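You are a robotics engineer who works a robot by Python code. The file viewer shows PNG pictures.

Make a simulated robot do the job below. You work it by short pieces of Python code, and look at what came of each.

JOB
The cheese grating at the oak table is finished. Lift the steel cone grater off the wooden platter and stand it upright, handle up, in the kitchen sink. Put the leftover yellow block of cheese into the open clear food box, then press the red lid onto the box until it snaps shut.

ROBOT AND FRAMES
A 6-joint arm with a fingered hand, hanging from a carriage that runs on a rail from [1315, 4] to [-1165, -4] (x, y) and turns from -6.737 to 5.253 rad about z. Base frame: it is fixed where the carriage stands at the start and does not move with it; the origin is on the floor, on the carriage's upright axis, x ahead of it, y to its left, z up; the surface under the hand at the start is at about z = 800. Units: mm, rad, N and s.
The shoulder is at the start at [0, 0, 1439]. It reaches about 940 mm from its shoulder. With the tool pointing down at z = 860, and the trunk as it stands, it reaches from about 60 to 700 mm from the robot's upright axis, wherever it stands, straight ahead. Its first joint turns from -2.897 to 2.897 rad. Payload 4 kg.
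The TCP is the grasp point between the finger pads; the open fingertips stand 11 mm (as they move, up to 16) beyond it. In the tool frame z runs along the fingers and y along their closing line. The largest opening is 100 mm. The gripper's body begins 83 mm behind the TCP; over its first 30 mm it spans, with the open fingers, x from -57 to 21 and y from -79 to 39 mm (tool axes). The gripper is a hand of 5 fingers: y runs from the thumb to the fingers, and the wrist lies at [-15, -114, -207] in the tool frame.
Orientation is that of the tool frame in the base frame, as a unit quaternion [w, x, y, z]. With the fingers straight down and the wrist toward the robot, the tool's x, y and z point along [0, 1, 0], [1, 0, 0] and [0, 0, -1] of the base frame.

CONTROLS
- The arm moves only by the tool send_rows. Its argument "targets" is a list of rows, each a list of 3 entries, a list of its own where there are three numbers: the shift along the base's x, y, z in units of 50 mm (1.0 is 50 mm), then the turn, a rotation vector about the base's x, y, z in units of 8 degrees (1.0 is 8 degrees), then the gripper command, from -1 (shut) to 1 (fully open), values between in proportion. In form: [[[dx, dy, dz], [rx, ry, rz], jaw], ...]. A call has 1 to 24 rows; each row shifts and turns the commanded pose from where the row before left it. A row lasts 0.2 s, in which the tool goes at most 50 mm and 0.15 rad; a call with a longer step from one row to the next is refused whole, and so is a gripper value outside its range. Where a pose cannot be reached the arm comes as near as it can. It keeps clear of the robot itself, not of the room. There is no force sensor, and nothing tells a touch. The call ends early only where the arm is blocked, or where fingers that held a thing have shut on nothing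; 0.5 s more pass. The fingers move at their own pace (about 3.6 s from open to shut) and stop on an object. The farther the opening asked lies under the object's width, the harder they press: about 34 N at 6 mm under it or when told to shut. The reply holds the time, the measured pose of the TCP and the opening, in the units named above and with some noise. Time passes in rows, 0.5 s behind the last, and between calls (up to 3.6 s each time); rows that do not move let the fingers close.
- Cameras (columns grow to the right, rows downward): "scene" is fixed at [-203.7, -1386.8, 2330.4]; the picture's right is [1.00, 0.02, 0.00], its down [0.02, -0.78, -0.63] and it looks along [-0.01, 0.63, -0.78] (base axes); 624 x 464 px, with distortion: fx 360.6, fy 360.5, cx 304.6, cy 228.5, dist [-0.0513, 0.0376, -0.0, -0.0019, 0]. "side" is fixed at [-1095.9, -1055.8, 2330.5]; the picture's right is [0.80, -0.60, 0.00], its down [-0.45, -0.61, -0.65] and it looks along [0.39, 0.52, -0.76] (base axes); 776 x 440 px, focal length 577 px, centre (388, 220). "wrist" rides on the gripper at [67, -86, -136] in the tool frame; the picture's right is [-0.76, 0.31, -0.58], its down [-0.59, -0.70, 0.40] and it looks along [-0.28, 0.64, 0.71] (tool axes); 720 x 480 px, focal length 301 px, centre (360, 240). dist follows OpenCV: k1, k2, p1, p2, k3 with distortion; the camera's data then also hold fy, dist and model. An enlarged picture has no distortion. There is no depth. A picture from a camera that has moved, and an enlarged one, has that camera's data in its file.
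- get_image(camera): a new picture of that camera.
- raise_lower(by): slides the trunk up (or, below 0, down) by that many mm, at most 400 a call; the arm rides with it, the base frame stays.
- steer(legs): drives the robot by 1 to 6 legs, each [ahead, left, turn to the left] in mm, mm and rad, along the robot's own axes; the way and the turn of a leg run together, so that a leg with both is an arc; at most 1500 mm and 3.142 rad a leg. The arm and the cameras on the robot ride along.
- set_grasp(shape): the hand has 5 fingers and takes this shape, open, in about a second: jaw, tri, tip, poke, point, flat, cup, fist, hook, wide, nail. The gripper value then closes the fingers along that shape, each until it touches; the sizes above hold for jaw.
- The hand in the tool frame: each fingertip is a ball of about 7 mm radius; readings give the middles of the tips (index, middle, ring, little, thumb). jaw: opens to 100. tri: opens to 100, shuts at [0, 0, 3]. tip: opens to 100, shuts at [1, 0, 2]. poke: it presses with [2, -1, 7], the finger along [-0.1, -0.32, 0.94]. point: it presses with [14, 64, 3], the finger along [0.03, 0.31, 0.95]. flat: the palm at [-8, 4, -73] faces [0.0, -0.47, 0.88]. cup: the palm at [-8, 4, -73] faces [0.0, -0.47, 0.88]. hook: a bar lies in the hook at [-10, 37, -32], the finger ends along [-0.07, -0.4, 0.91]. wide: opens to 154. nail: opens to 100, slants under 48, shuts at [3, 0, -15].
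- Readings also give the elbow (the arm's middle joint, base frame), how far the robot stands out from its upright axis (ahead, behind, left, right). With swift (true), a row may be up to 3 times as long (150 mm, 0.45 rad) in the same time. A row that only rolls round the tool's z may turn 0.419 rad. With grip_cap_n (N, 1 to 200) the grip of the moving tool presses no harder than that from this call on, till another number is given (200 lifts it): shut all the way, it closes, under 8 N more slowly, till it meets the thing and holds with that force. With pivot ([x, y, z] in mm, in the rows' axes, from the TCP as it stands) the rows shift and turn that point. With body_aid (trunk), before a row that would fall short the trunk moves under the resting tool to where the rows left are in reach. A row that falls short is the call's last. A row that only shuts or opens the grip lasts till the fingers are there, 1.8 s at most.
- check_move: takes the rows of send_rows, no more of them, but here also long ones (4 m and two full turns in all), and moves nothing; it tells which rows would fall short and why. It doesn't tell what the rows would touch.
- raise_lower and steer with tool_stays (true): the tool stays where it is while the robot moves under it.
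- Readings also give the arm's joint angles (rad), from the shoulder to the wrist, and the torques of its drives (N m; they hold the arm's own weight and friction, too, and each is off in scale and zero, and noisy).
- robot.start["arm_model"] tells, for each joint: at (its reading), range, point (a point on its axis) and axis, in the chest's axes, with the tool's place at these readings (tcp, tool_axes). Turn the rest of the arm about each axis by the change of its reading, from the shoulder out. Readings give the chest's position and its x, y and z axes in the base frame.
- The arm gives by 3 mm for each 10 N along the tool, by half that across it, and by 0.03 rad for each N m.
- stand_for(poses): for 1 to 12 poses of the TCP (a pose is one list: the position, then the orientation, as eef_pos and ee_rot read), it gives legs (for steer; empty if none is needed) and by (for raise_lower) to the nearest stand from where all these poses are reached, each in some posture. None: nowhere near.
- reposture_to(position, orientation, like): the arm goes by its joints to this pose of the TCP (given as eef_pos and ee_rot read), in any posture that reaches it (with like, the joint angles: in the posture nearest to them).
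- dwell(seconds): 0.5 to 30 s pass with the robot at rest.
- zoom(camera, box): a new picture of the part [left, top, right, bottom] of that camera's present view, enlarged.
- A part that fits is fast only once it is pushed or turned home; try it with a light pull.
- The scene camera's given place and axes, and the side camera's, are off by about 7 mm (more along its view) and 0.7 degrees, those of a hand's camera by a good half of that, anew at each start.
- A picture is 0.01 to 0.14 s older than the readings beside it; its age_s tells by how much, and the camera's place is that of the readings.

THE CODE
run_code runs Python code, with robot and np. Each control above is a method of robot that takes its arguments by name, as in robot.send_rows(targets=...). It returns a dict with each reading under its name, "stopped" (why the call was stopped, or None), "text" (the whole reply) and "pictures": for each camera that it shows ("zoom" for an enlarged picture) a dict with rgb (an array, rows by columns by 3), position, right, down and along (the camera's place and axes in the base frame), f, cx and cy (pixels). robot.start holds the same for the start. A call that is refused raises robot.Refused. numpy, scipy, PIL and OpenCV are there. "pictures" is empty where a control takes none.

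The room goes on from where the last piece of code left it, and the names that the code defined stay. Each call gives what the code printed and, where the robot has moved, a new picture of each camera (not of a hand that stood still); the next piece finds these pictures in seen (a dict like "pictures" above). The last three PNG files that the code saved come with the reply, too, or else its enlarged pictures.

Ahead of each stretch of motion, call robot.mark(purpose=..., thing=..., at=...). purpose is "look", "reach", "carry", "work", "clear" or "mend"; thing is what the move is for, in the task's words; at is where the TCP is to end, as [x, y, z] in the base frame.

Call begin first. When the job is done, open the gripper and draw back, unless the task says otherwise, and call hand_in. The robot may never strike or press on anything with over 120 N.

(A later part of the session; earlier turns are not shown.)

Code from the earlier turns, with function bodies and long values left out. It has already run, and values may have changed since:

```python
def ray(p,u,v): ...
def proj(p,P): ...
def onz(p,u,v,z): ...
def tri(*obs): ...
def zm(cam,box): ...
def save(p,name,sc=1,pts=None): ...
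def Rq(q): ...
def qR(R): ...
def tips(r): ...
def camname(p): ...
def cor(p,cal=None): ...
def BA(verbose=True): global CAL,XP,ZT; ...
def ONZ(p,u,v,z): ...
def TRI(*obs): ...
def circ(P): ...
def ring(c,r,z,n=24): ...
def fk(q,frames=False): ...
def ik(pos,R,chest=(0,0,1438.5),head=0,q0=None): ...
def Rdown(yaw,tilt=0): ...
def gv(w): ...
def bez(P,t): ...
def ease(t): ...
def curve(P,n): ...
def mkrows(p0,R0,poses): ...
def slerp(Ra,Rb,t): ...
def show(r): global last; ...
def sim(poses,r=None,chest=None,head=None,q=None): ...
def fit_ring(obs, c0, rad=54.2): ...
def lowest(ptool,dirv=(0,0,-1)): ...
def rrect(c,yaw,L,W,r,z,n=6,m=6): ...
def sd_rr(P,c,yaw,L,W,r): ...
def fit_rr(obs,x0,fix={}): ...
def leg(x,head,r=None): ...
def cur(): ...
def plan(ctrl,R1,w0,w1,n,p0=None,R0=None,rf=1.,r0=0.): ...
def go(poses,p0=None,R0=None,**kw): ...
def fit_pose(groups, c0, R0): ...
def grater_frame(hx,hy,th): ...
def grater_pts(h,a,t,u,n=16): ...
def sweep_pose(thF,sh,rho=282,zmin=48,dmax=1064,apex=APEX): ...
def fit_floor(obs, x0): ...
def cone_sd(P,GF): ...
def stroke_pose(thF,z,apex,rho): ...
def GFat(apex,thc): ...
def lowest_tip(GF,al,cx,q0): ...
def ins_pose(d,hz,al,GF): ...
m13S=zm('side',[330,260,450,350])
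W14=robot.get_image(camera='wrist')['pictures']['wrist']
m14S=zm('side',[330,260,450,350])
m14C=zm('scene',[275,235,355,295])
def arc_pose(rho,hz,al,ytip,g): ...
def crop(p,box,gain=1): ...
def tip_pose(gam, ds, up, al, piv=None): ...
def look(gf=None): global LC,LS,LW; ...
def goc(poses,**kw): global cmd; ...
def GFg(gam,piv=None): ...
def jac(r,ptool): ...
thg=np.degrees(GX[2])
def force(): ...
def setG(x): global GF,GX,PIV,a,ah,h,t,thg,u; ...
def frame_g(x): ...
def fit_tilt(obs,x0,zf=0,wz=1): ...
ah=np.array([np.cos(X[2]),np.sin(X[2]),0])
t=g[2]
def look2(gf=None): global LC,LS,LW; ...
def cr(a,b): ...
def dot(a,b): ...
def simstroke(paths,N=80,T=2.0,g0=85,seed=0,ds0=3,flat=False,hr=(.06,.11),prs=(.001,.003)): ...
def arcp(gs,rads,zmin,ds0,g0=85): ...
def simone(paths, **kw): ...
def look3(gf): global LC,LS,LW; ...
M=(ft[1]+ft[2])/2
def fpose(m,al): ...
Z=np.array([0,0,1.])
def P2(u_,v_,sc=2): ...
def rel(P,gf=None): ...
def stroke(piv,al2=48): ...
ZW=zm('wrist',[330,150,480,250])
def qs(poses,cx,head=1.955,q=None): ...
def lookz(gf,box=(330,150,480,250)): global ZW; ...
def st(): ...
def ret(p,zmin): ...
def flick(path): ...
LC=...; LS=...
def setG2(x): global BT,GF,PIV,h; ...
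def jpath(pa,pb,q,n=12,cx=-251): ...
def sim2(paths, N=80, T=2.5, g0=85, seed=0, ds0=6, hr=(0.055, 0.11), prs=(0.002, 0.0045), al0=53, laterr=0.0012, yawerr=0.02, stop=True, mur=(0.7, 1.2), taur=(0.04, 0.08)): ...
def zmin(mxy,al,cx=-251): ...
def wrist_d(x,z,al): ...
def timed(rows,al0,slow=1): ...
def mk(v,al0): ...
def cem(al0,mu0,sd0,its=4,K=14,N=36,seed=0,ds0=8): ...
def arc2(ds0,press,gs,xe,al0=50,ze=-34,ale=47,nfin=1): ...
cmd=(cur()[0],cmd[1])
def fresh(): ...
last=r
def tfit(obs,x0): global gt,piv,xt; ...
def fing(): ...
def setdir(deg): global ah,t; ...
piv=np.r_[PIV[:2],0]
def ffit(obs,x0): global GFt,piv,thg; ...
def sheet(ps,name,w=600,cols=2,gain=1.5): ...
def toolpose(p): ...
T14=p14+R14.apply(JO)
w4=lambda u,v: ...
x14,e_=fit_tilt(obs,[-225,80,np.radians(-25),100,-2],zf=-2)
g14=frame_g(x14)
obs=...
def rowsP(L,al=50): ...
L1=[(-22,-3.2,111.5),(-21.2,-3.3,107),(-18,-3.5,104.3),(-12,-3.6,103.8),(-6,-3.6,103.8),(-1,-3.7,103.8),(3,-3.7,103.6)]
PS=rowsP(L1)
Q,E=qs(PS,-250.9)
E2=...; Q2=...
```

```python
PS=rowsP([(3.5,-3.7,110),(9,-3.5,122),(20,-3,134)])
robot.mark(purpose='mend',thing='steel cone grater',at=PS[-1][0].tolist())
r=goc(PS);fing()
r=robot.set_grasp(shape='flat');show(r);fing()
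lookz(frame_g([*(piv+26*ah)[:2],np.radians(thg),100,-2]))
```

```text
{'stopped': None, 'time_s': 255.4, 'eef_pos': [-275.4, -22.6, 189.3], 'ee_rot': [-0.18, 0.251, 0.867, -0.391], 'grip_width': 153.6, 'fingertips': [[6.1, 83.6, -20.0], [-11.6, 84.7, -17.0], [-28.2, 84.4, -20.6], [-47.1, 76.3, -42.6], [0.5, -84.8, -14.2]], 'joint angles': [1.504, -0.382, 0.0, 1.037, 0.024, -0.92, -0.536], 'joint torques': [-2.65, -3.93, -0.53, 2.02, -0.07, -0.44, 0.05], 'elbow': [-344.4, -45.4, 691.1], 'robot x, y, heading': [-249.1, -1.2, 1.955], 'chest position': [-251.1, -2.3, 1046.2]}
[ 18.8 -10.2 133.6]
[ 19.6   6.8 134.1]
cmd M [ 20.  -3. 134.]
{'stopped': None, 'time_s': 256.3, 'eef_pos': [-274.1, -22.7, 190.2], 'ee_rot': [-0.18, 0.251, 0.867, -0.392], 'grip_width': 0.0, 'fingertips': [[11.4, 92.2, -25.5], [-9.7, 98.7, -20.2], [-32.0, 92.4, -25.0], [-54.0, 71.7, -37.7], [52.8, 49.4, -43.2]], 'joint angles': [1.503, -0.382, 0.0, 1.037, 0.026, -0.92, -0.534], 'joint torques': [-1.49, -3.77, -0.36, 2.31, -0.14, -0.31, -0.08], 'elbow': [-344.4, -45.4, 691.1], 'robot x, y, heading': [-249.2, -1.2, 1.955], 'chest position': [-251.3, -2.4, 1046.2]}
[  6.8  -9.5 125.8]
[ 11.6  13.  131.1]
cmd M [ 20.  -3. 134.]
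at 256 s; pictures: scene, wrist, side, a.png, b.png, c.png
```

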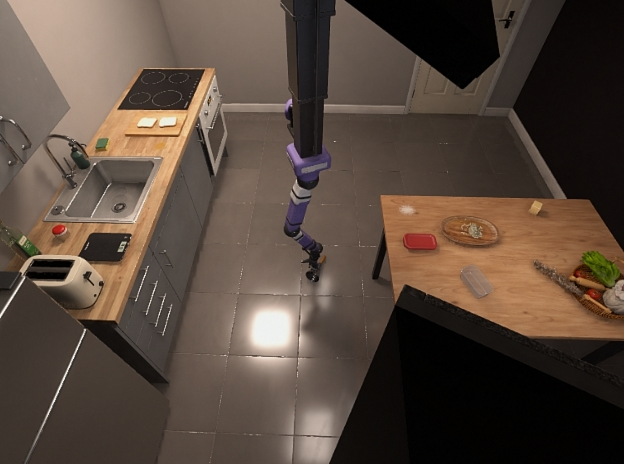

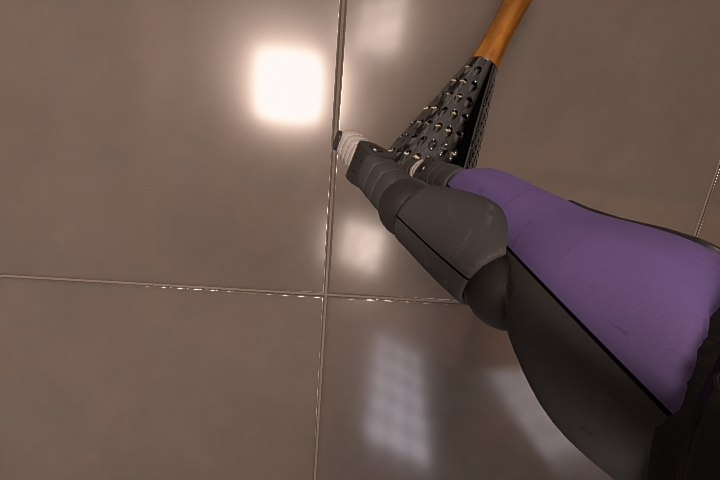

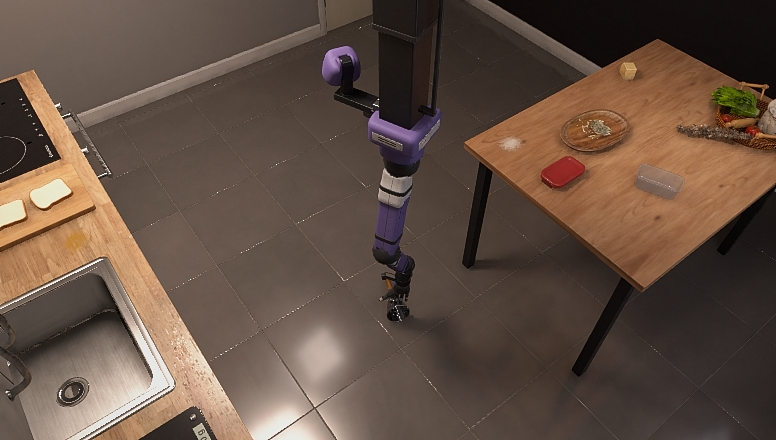

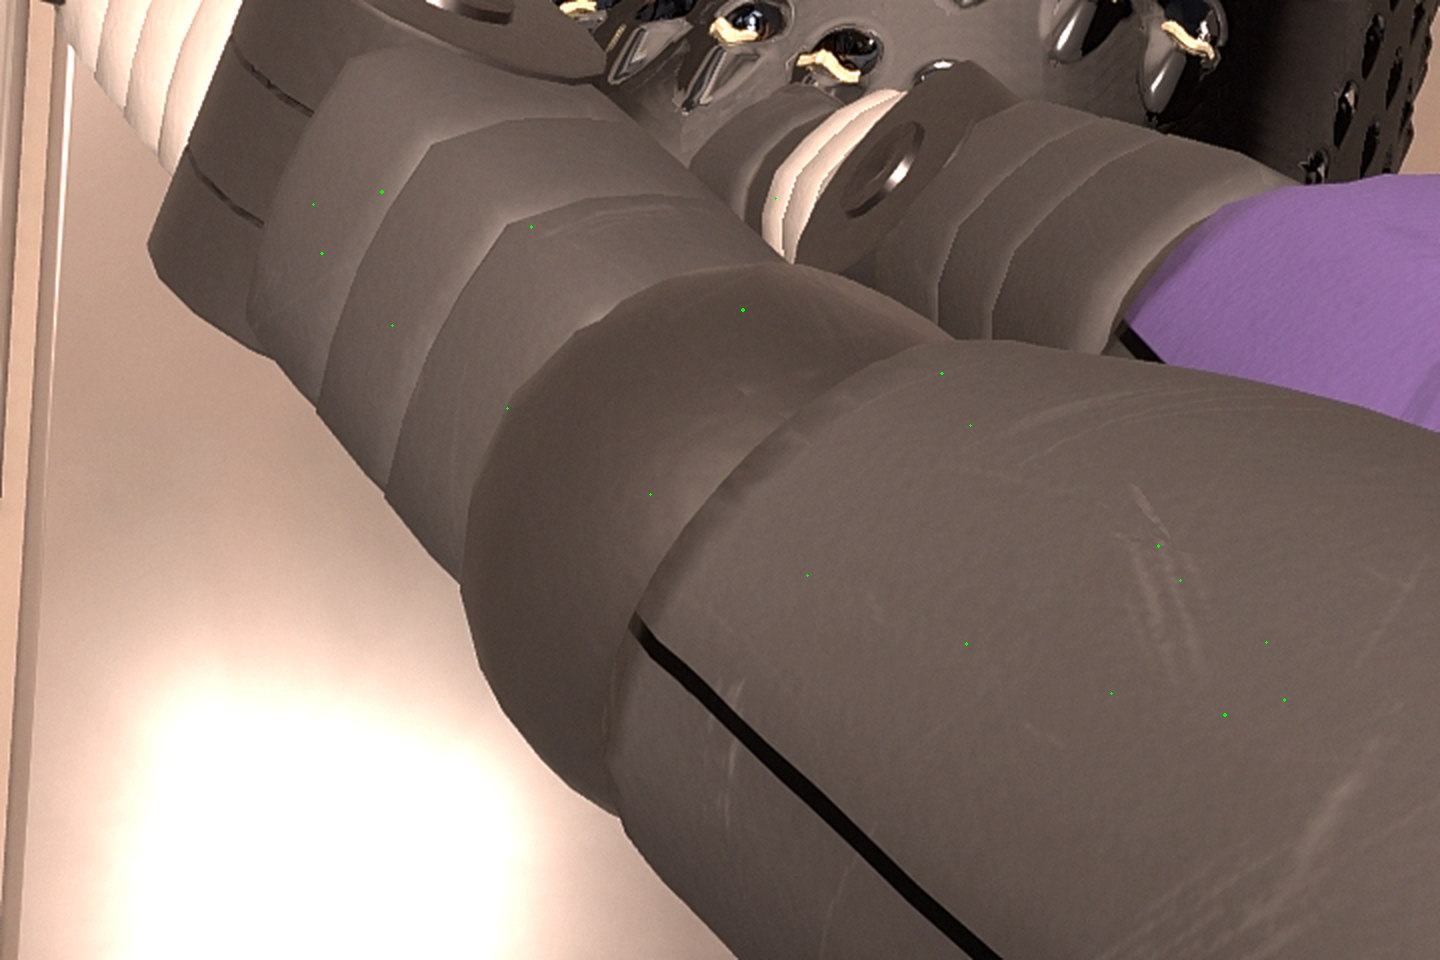

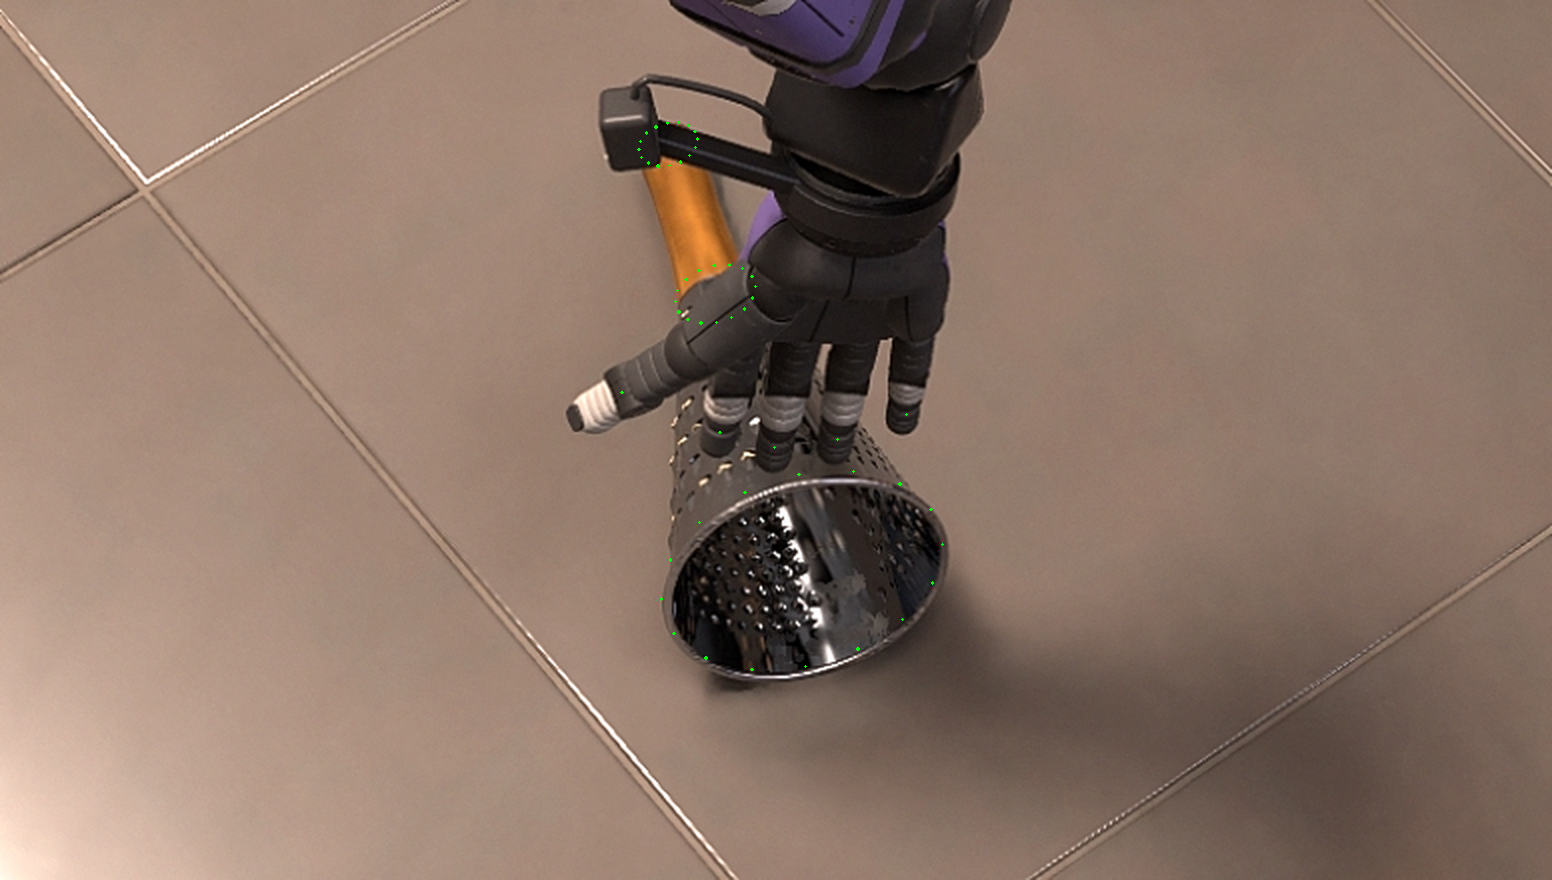

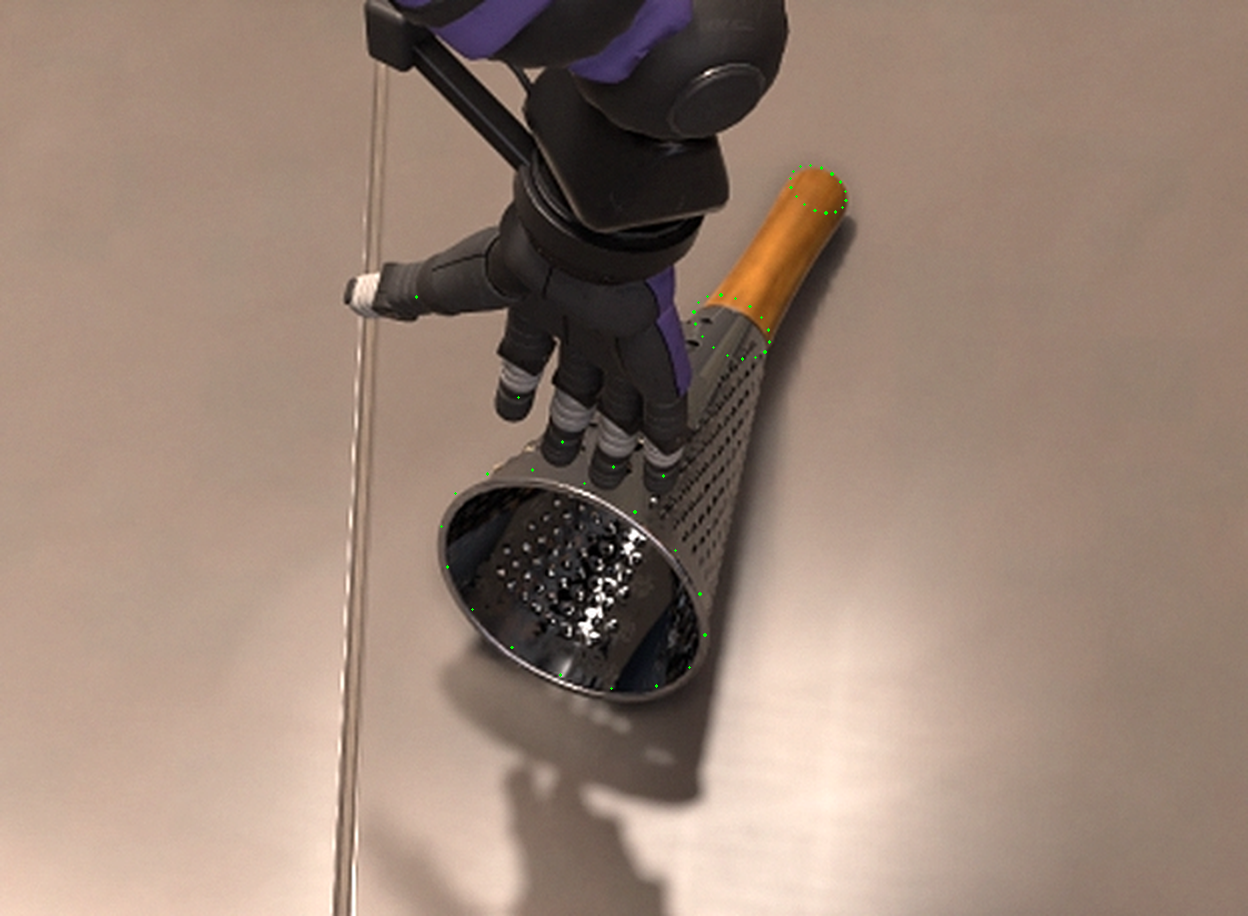

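```python
r=robot.set_grasp(shape='wide');show(r);fing()
piv=piv+29*ah
lookz(frame_g([*piv[:2],np.radians(thg),100,-2]),box=(330,130,480,230))
LL=[(-22,-2,107),(2,-2.6,105),(27,-2,107),(43,-2,103),(51,-3.5,98.8),(48,-3.5,92),(42,-3.5,85),(35,-3.5,79),(27,-3.5,75),(18,-3.5,73)]
for cx in (-250.9,-280,-300):
    Q2,E2=qs(rowsP(LL),cx);print(cx,Q2[:,[0,3,5,6]].T.round(2),E2)
```

```text
{'stopped': None, 'time_s': 257.2, 'eef_pos': [-274.2, -22.7, 190.2], 'ee_rot': [-0.18, 0.251, 0.867, -0.391], 'grip_width': 147.8, 'fingertips': [[6.2, 82.4, -20.2], [-10.6, 85.4, -15.4], [-28.2, 85.9, -20.9], [-47.1, 74.5, -41.1], [7.6, -78.0, -6.5]], 'joint angles': [1.504, -0.382, 0.0, 1.037, 0.026, -0.92, -0.538], 'joint torques': [-1.81, -4.31, -0.53, 2.29, -0.17, -0.49, -0.06], 'elbow': [-344.2, -44.5, 689.7], 'robot x, y, heading': [-249.2, -1.2, 1.955], 'chest position': [-251.4, -2.4, 1046.2]}
[ 18.9 -10.3 133. ]
[ 18.    8.  134.1]
cmd M [ 20.  -3. 134.]
-250.9 [[ 1.43  1.59  1.86  2.09  2.23  2.19  2.09  1.99  1.88  1.76]
 [ 0.81  0.81  0.83  0.79  0.74  0.66  0.56  0.45  0.33  0.21]
 [-0.81 -0.78 -0.75 -0.68 -0.63 -0.6  -0.56 -0.52 -0.48 -0.43]
 [-0.44 -0.64 -0.95 -1.22 -1.36 -1.3  -1.19 -1.06 -0.93 -0.8 ]] [0.  0.  0.  0.  0.  0.  0.  0.  0.  0.7]
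-280 [[ 1.54  1.68  1.88  2.04  2.13  2.1   2.04  1.98  1.9   1.82]
 [ 0.78  0.78  0.8   0.76  0.72  0.63  0.53  0.39  0.21  0.21]
 [-0.83 -0.79 -0.77 -0.72 -0.68 -0.64 -0.59 -0.53 -0.45 -0.46]
 [-0.58 -0.75 -0.99 -1.17 -1.26 -1.22 -1.14 -1.05 -0.96 -0.87]] [0.  0.  0.  0.  0.  0.  0.  0.  1.2 3.2]
-300 [[ 1.6   1.72  1.89  2.03  2.1   2.07  2.03  1.97  1.91  1.85]
 [ 0.74  0.75  0.78  0.74  0.69  0.6   0.48  0.29  0.21  0.21]
 [-0.83 -0.8  -0.79 -0.74 -0.7  -0.65 -0.6  -0.51 -0.47 -0.48]
 [-0.65 -0.8  -1.01 -1.15 -1.23 -1.19 -1.12 -1.04 -0.97 -0.9 ]] [0.  0.  0.  0.  0.  0.  0.  0.  3.4 5.5]
at 257 s; pictures: scene, wrist, side, a.png, b.png, c.png
```

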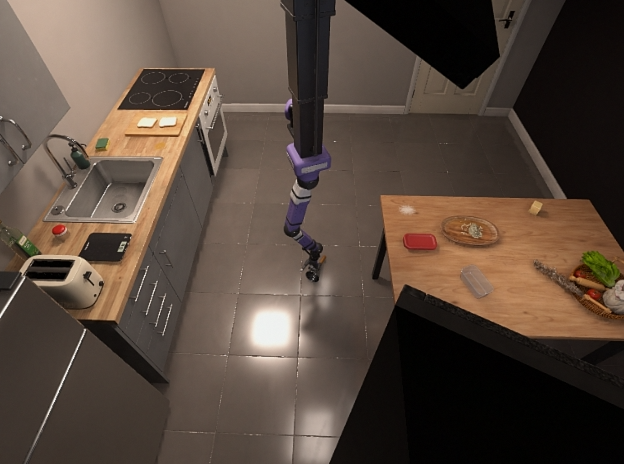

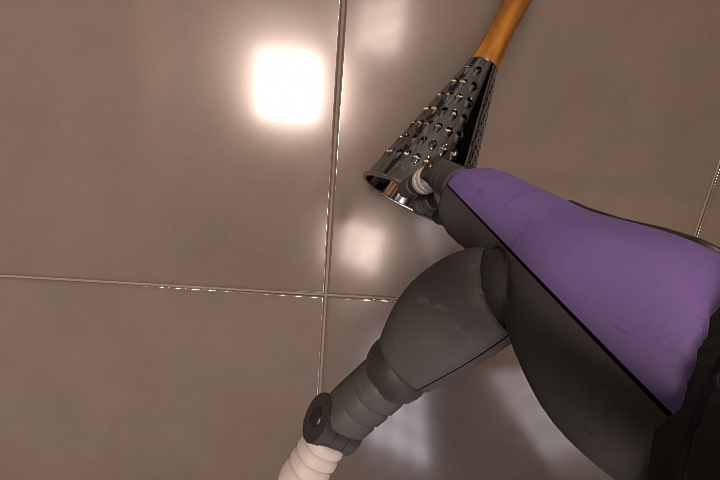

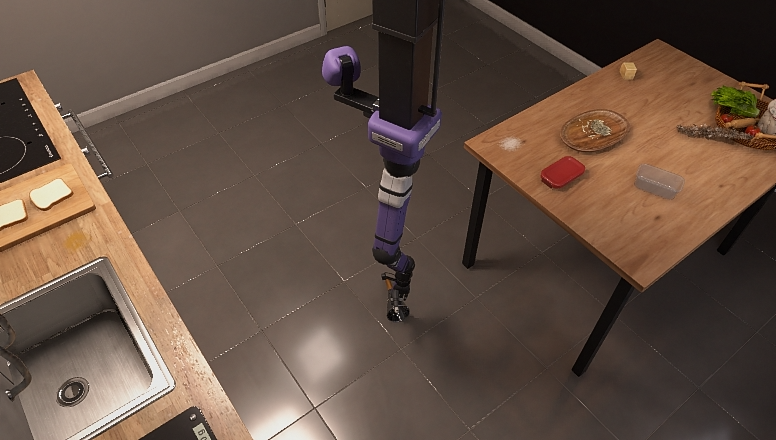

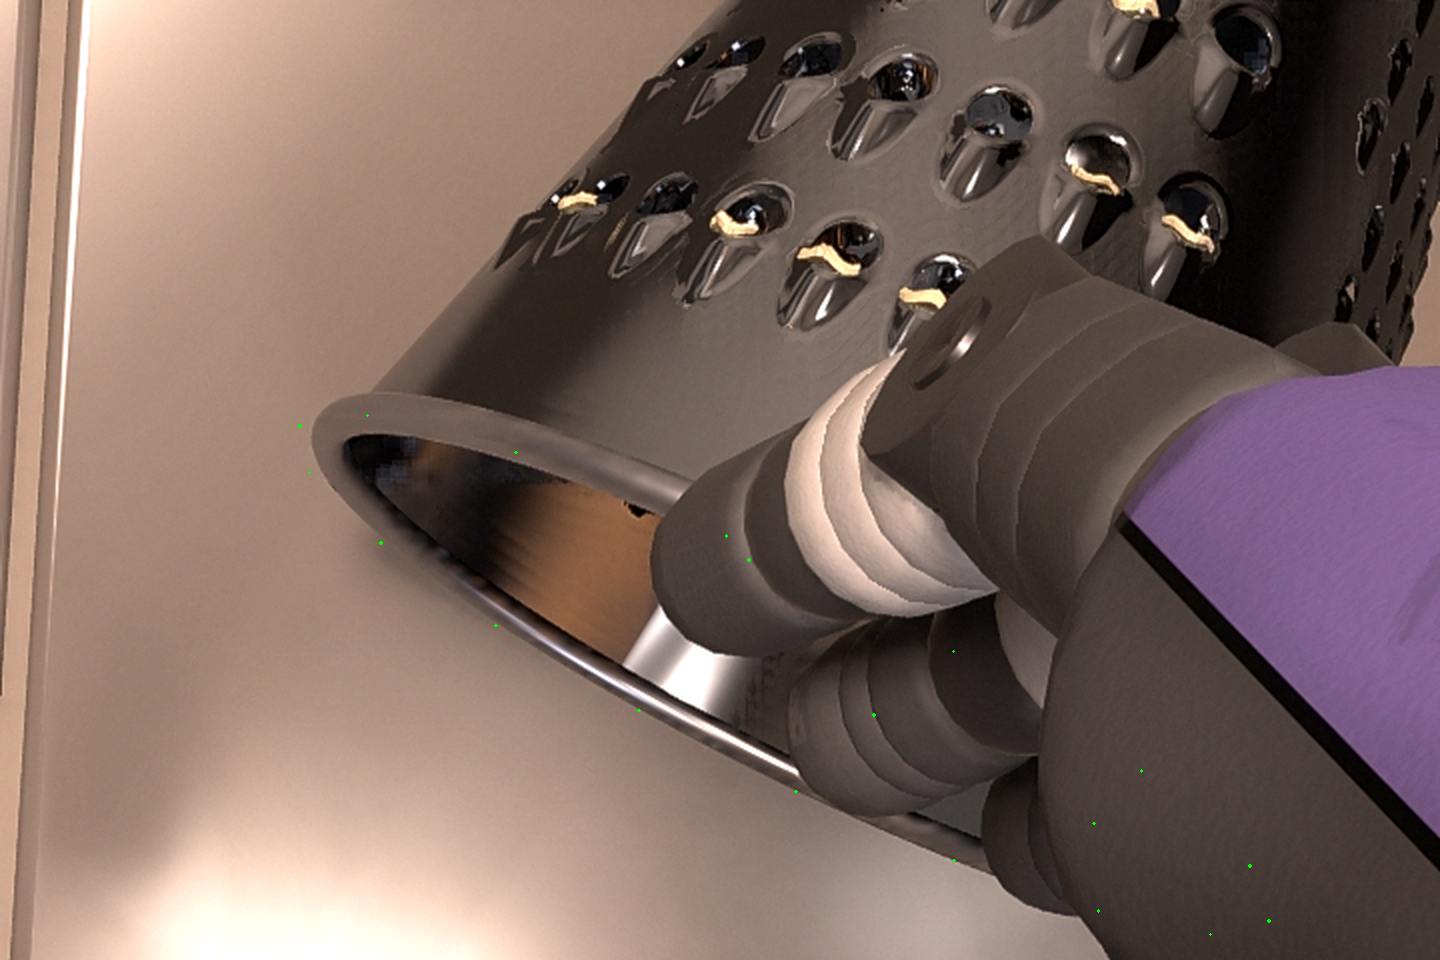

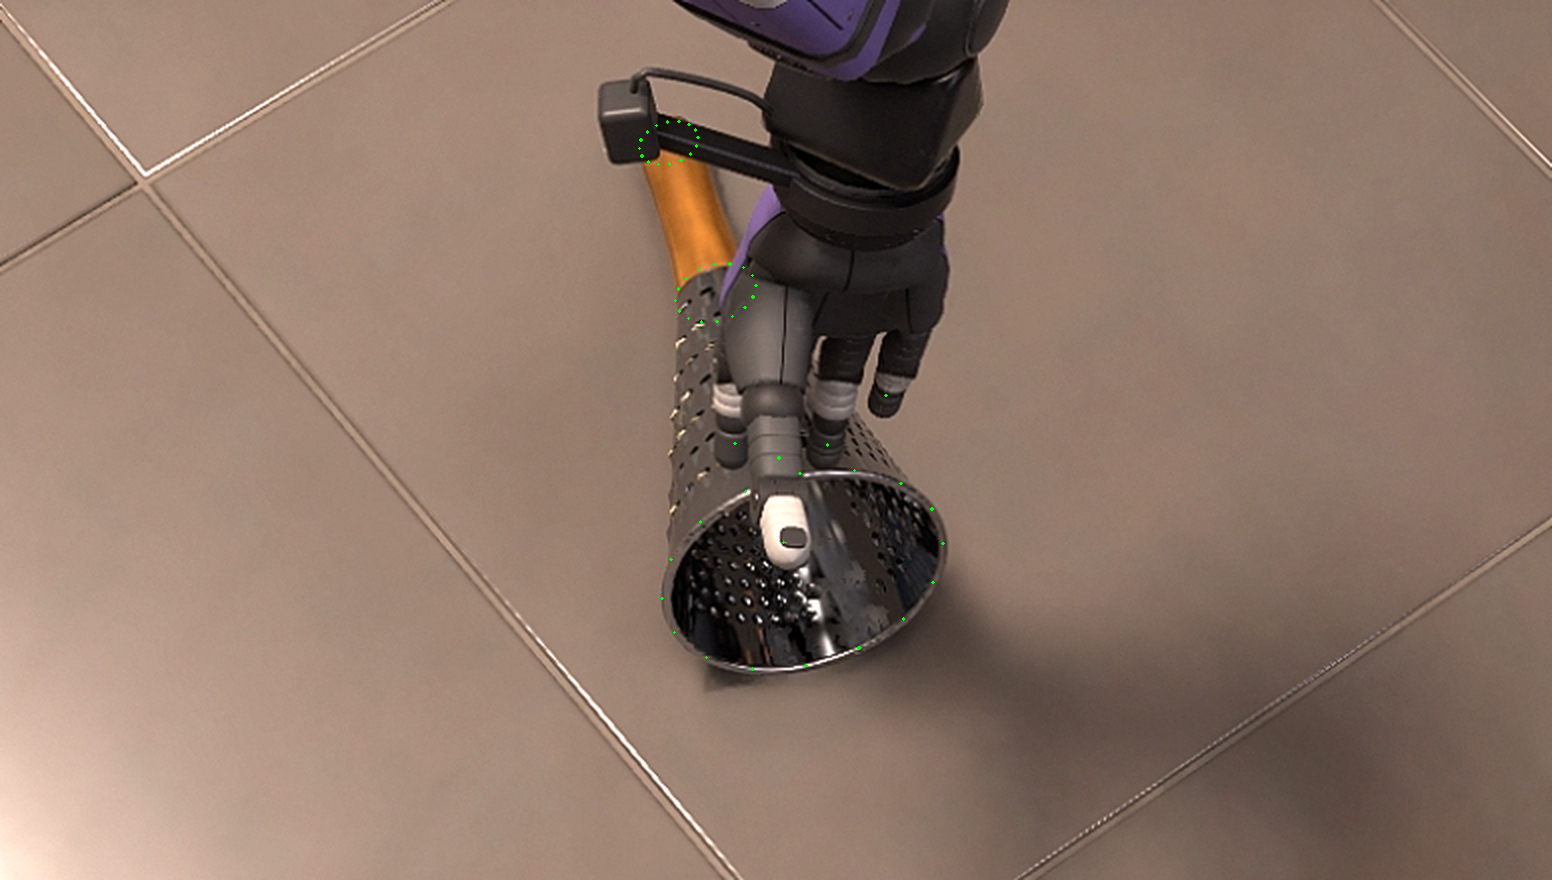

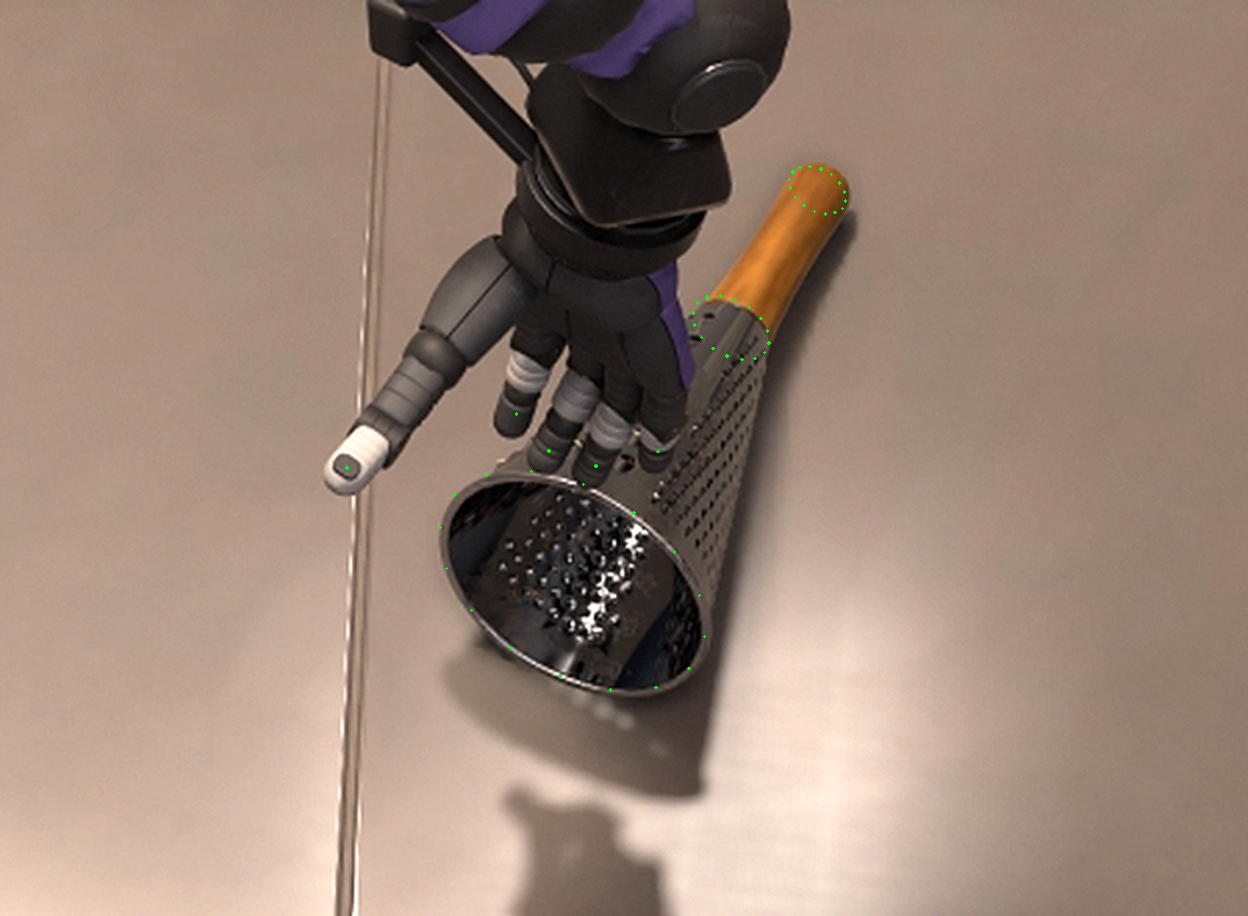

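```python
pv0=piv.copy()
obs=[(ZW,'rim',*P2(*q)) for q in [(329,440),(360,414),(430,416),(520,437),(600,462),(665,490),(350,490),(420,557),(520,626),(620,687),(700,728),(780,768),(900,826),(970,851)]]
obs+=[(LS,'rim',*P2(*q)) for q in [(668,597),(700,525),(750,490),(850,473),(920,497),(943,548),(905,621),(830,662),(770,669),(700,652)]]
obs+=[(LC,'rim',*P2(*q)) for q in [(445,535),(470,486),(530,476),(600,493),(675,553),(709,630),(682,681),(620,692),(540,667),(470,602)]]+[(LC,'end',*P2(822,188)),(LC,'collar',*P2(738,321))]
e_=ffit(obs,[*piv[:2],np.radians(-114)]);fing();print((piv-pv0)@ah,(piv-pv0)@t)
if e_<2.6 and np.linalg.norm(piv-pv0)<4:
    L1=[(-20,-1.2,118),(-22.3,-1.2,111.5),(-21.5,-1.8,107),(-18.5,-2.2,104.7),(-13,-2.4,104.3),(-7,-2.4,104.3),(-2,-2.4,104.6),(2,-2.4,105.2)]
    PS=rowsP(L1);robot.mark(purpose='mend',thing='steel cone grater',at=PS[-1][0].tolist())
    r=goc(PS);fing()
    lookz(frame_g([*piv[:2],np.radians(thg),84,-2]))
```

```text
[-225.251   15.639   -1.99    99.839   -2.955] -114.02352992678638 1.2
[ -9.  -12.1 133. ]
[ -9.9   6.3 134.1]
cmd M [ -7.9  -4.8 134. ]
-1.0774138119771326 1.7403609278171839
{'stopped': None, 'time_s': 259.4, 'eef_pos': [-272.6, -28.6, 163.3], 'ee_rot': [-0.173, 0.251, 0.875, -0.377], 'grip_width': 153.3, 'fingertips': [[6.2, 82.4, -20.2], [-10.6, 85.4, -15.4], [-27.4, 83.5, -19.9], [-46.7, 75.6, -41.2], [-1.0, -84.7, -14.5]], 'joint angles': [1.644, -0.314, 0.0, 0.855, 0.049, -0.771, -0.693], 'joint torques': [-1.97, -5.79, -0.12, -0.78, 0.88, -0.55, 0.12], 'elbow': [-328.3, -28.1, 680.8], 'robot x, y, heading': [-249.2, -1.2, 1.955], 'chest position': [-249.5, -0.7, 1047.8]}
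[ -6.2  -8.  108.5]
[ -5.    9.3 111. ]
cmd M [  2.   -2.4 105.2]
at 259 s; pictures: scene, wrist, side, a.png, b.png, c.png
```

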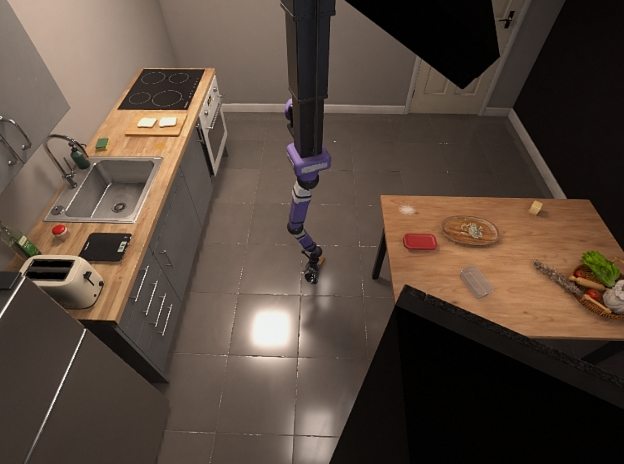

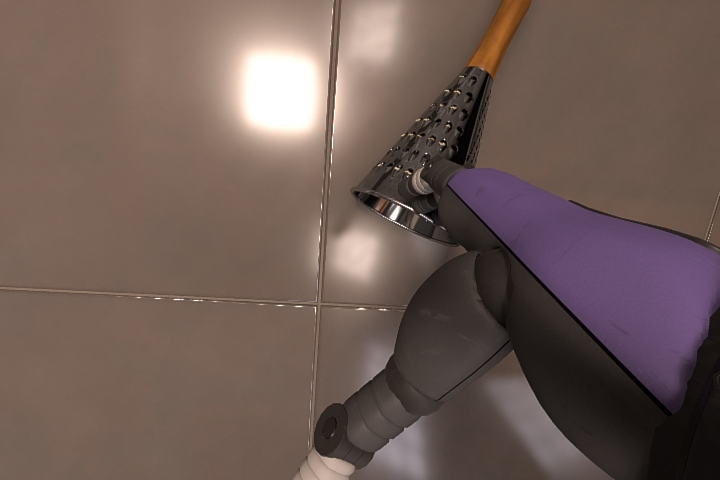

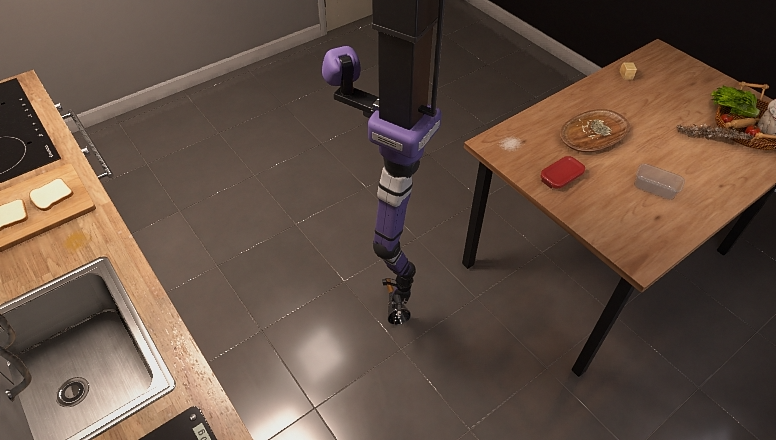

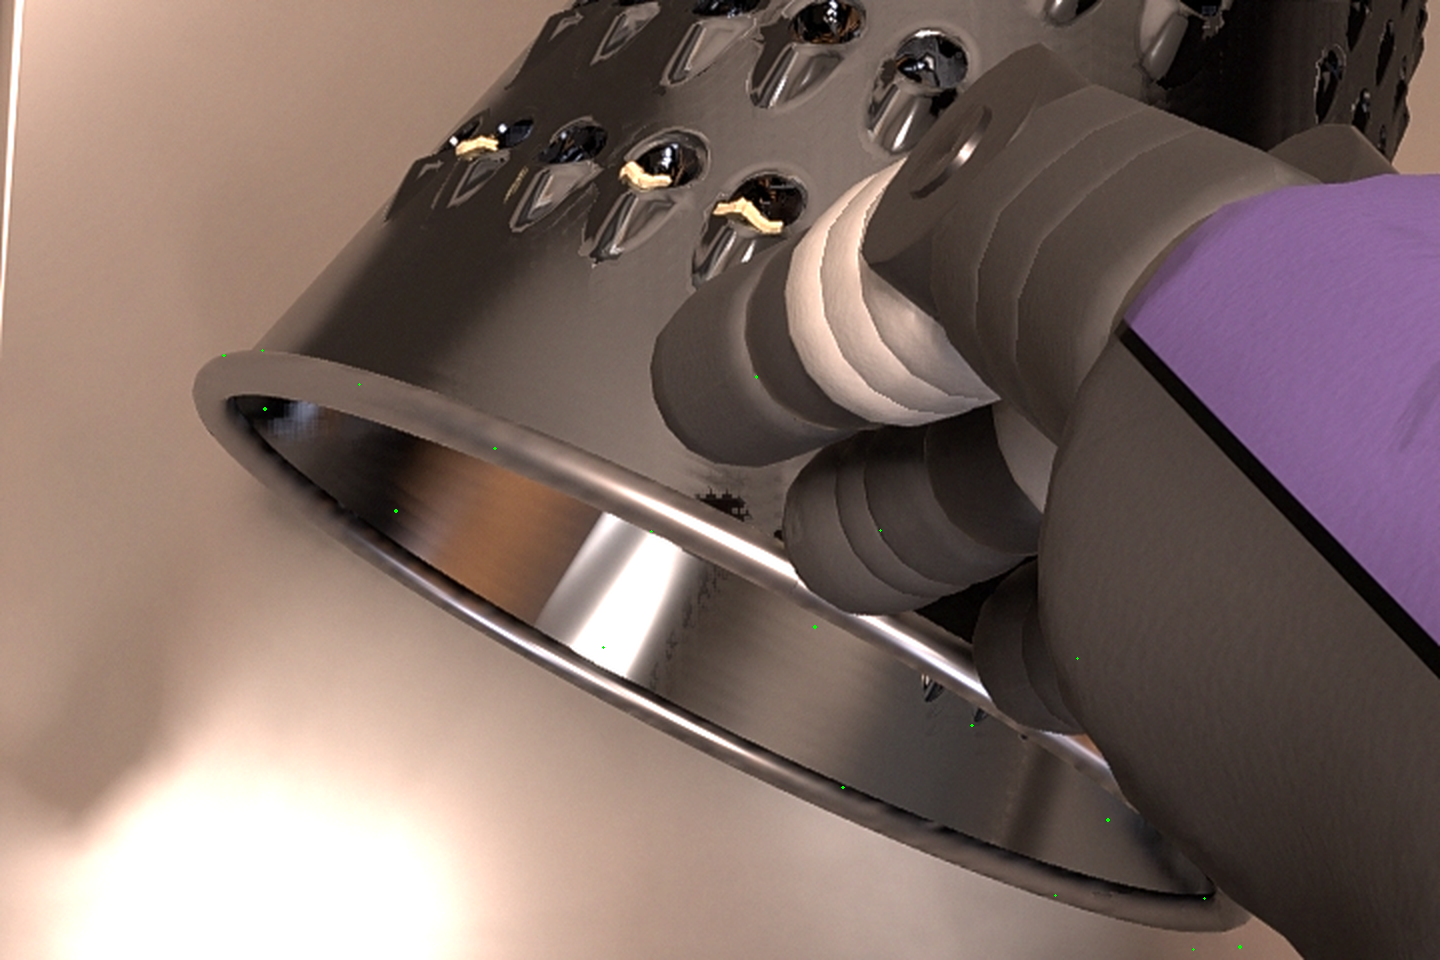

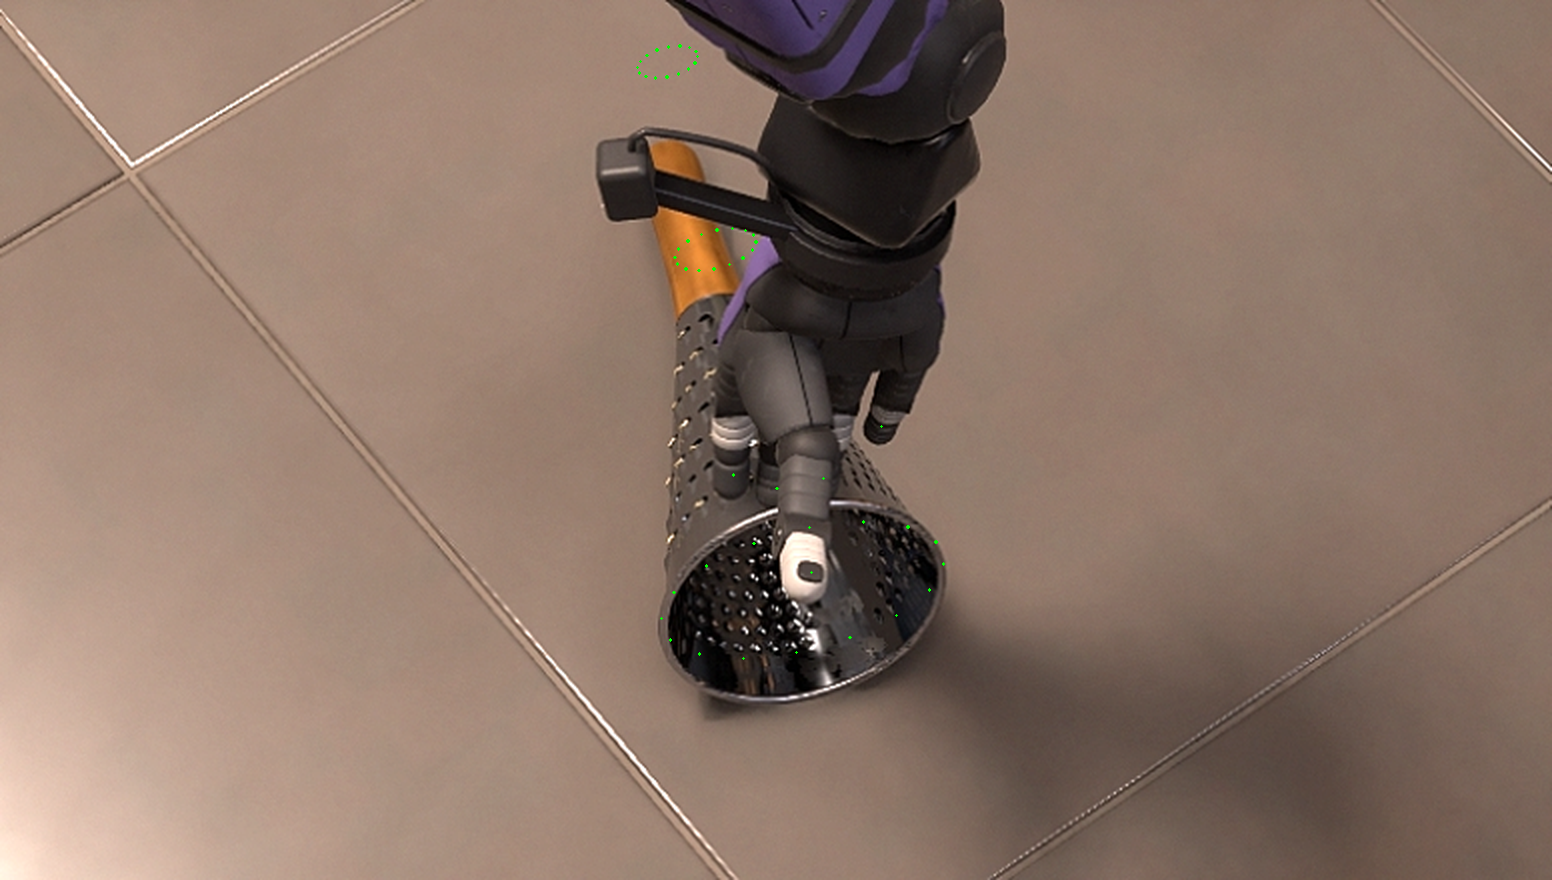

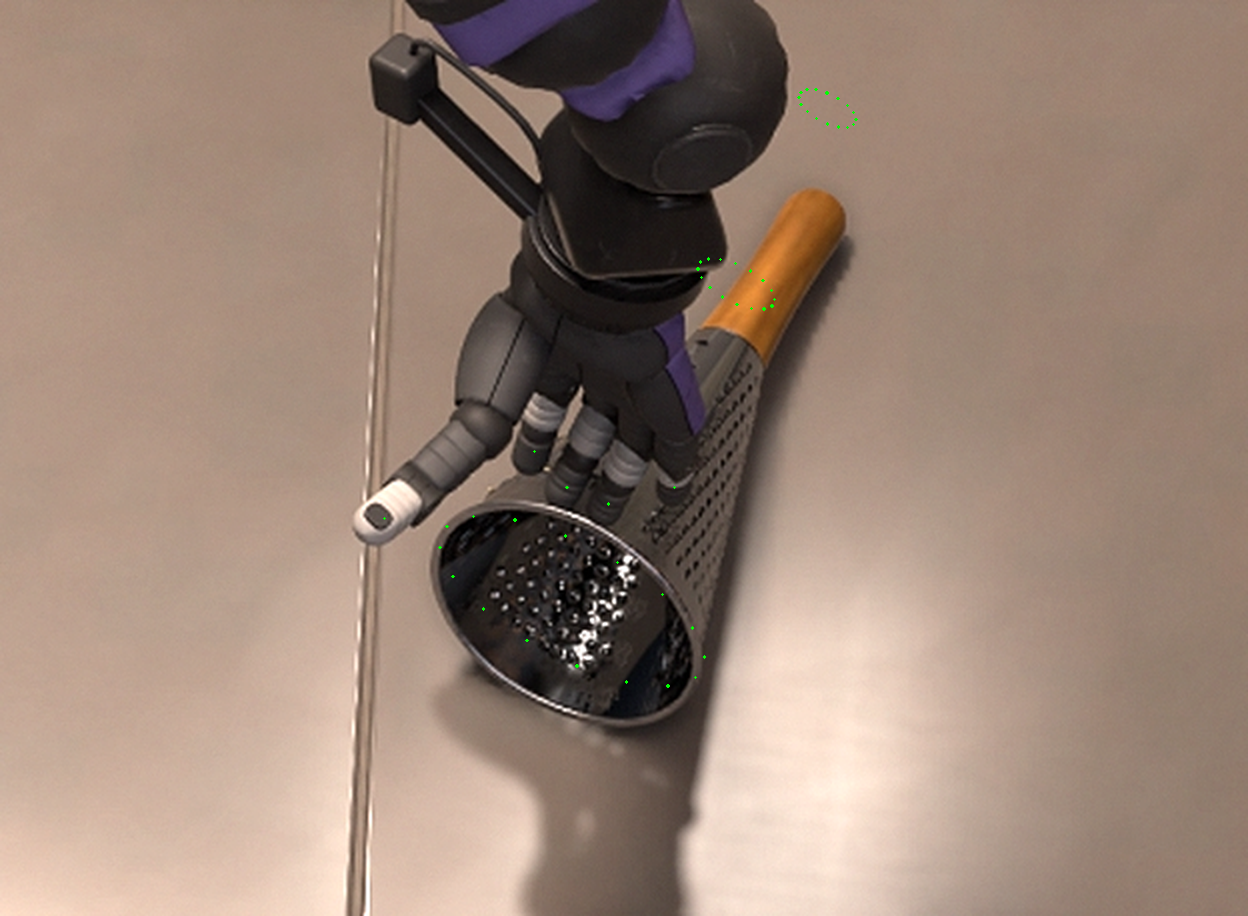

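```python
pv0=piv.copy()
obs=[(ZW,'rim',*P2(*q)) for q in [(212,392),(250,372),(320,381),(400,405),(520,450),(640,499),(760,556),(900,634),(250,457),(350,535),(520,645),(700,738),(900,829),(1050,884),(1150,909),(1205,913)]]
obs+=[(LS,'rim',*P2(*q)) for q in [(664,628),(697,555),(750,517),(850,502),(918,527),(941,578),(903,650),(830,692),(770,699),(698,683)]]
obs+=[(LC,'rim',*P2(*q)) for q in [(436,563),(462,515),(520,505),(590,522),(667,583),(701,660),(674,711),(612,722),(530,696),(461,631)]]+[(LC,'end',*P2(818,214)),(LC,'collar',*P2(732,349))]
e_=ffit(obs,[*(piv+15*ah)[:2],np.radians(-114)]);fing();print((piv-pv0)@ah,(piv-pv0)@t,rel(tips(last)[:4],GFt))
def cm():
    d=cmd[0]+cmd[1].apply(M)-piv;return d@ah,d@t,d[2]
o_,l_,z_=cm()
if e_<2.6:
    PS=rowsP([(o_+1.5,l_-.7,103.4),(o_+5,l_-1.2,102.6),(o_+10,l_-1.5,102.6),(o_+14,l_-1.5,103)])
    robot.mark(purpose='mend',thing='steel cone grater',at=PS[-1][0].tolist())
    r=goc(PS);fing()
    lookz(frame_g([*piv[:2],np.radians(thg),84,-2]))
```

```text
[-232.73    -0.987   -1.991  100.055   -3.145] -114.06491063310874 1.1
[-24.4  -8.  108.5]
[-23.3   9.3 111. ]
cmd M [-16.2  -2.3 105.2]
18.23053859183938 -0.05024211615249104 [[  8.2 -23.4  66.7]
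 [  4.9  -8.   58.7]
 [  3.3   9.3  60.9]
 [  6.6  32.4  79.5]]
{'stopped': None, 'time_s': 260.7, 'eef_pos': [-275.4, -33.7, 162.7], 'ee_rot': [-0.166, 0.25, 0.881, -0.366], 'grip_width': 153.1, 'fingertips': [[6.2, 82.4, -20.2], [-11.4, 87.6, -18.8], [-27.4, 83.5, -19.9], [-46.7, 75.6, -41.2], [-1.0, -84.7, -14.5]], 'joint angles': [1.784, -0.339, 0.0, 0.873, 0.07, -0.735, -0.852], 'joint torques': [-2.13, -8.51, -0.54, -3.17, 1.98, -0.89, 0.24], 'elbow': [-336.3, -15.5, 687.3], 'robot x, y, heading': [-249.1, -1.2, 1.955], 'chest position': [-250.5, 0.8, 1047.2]}
[-23.9  -6.8 110.4]
[-19.    8.9 112.4]
cmd M [ -2.2  -3.8 103. ]
at 261 s; pictures: scene, wrist, side, a.png, b.png, c.png
```

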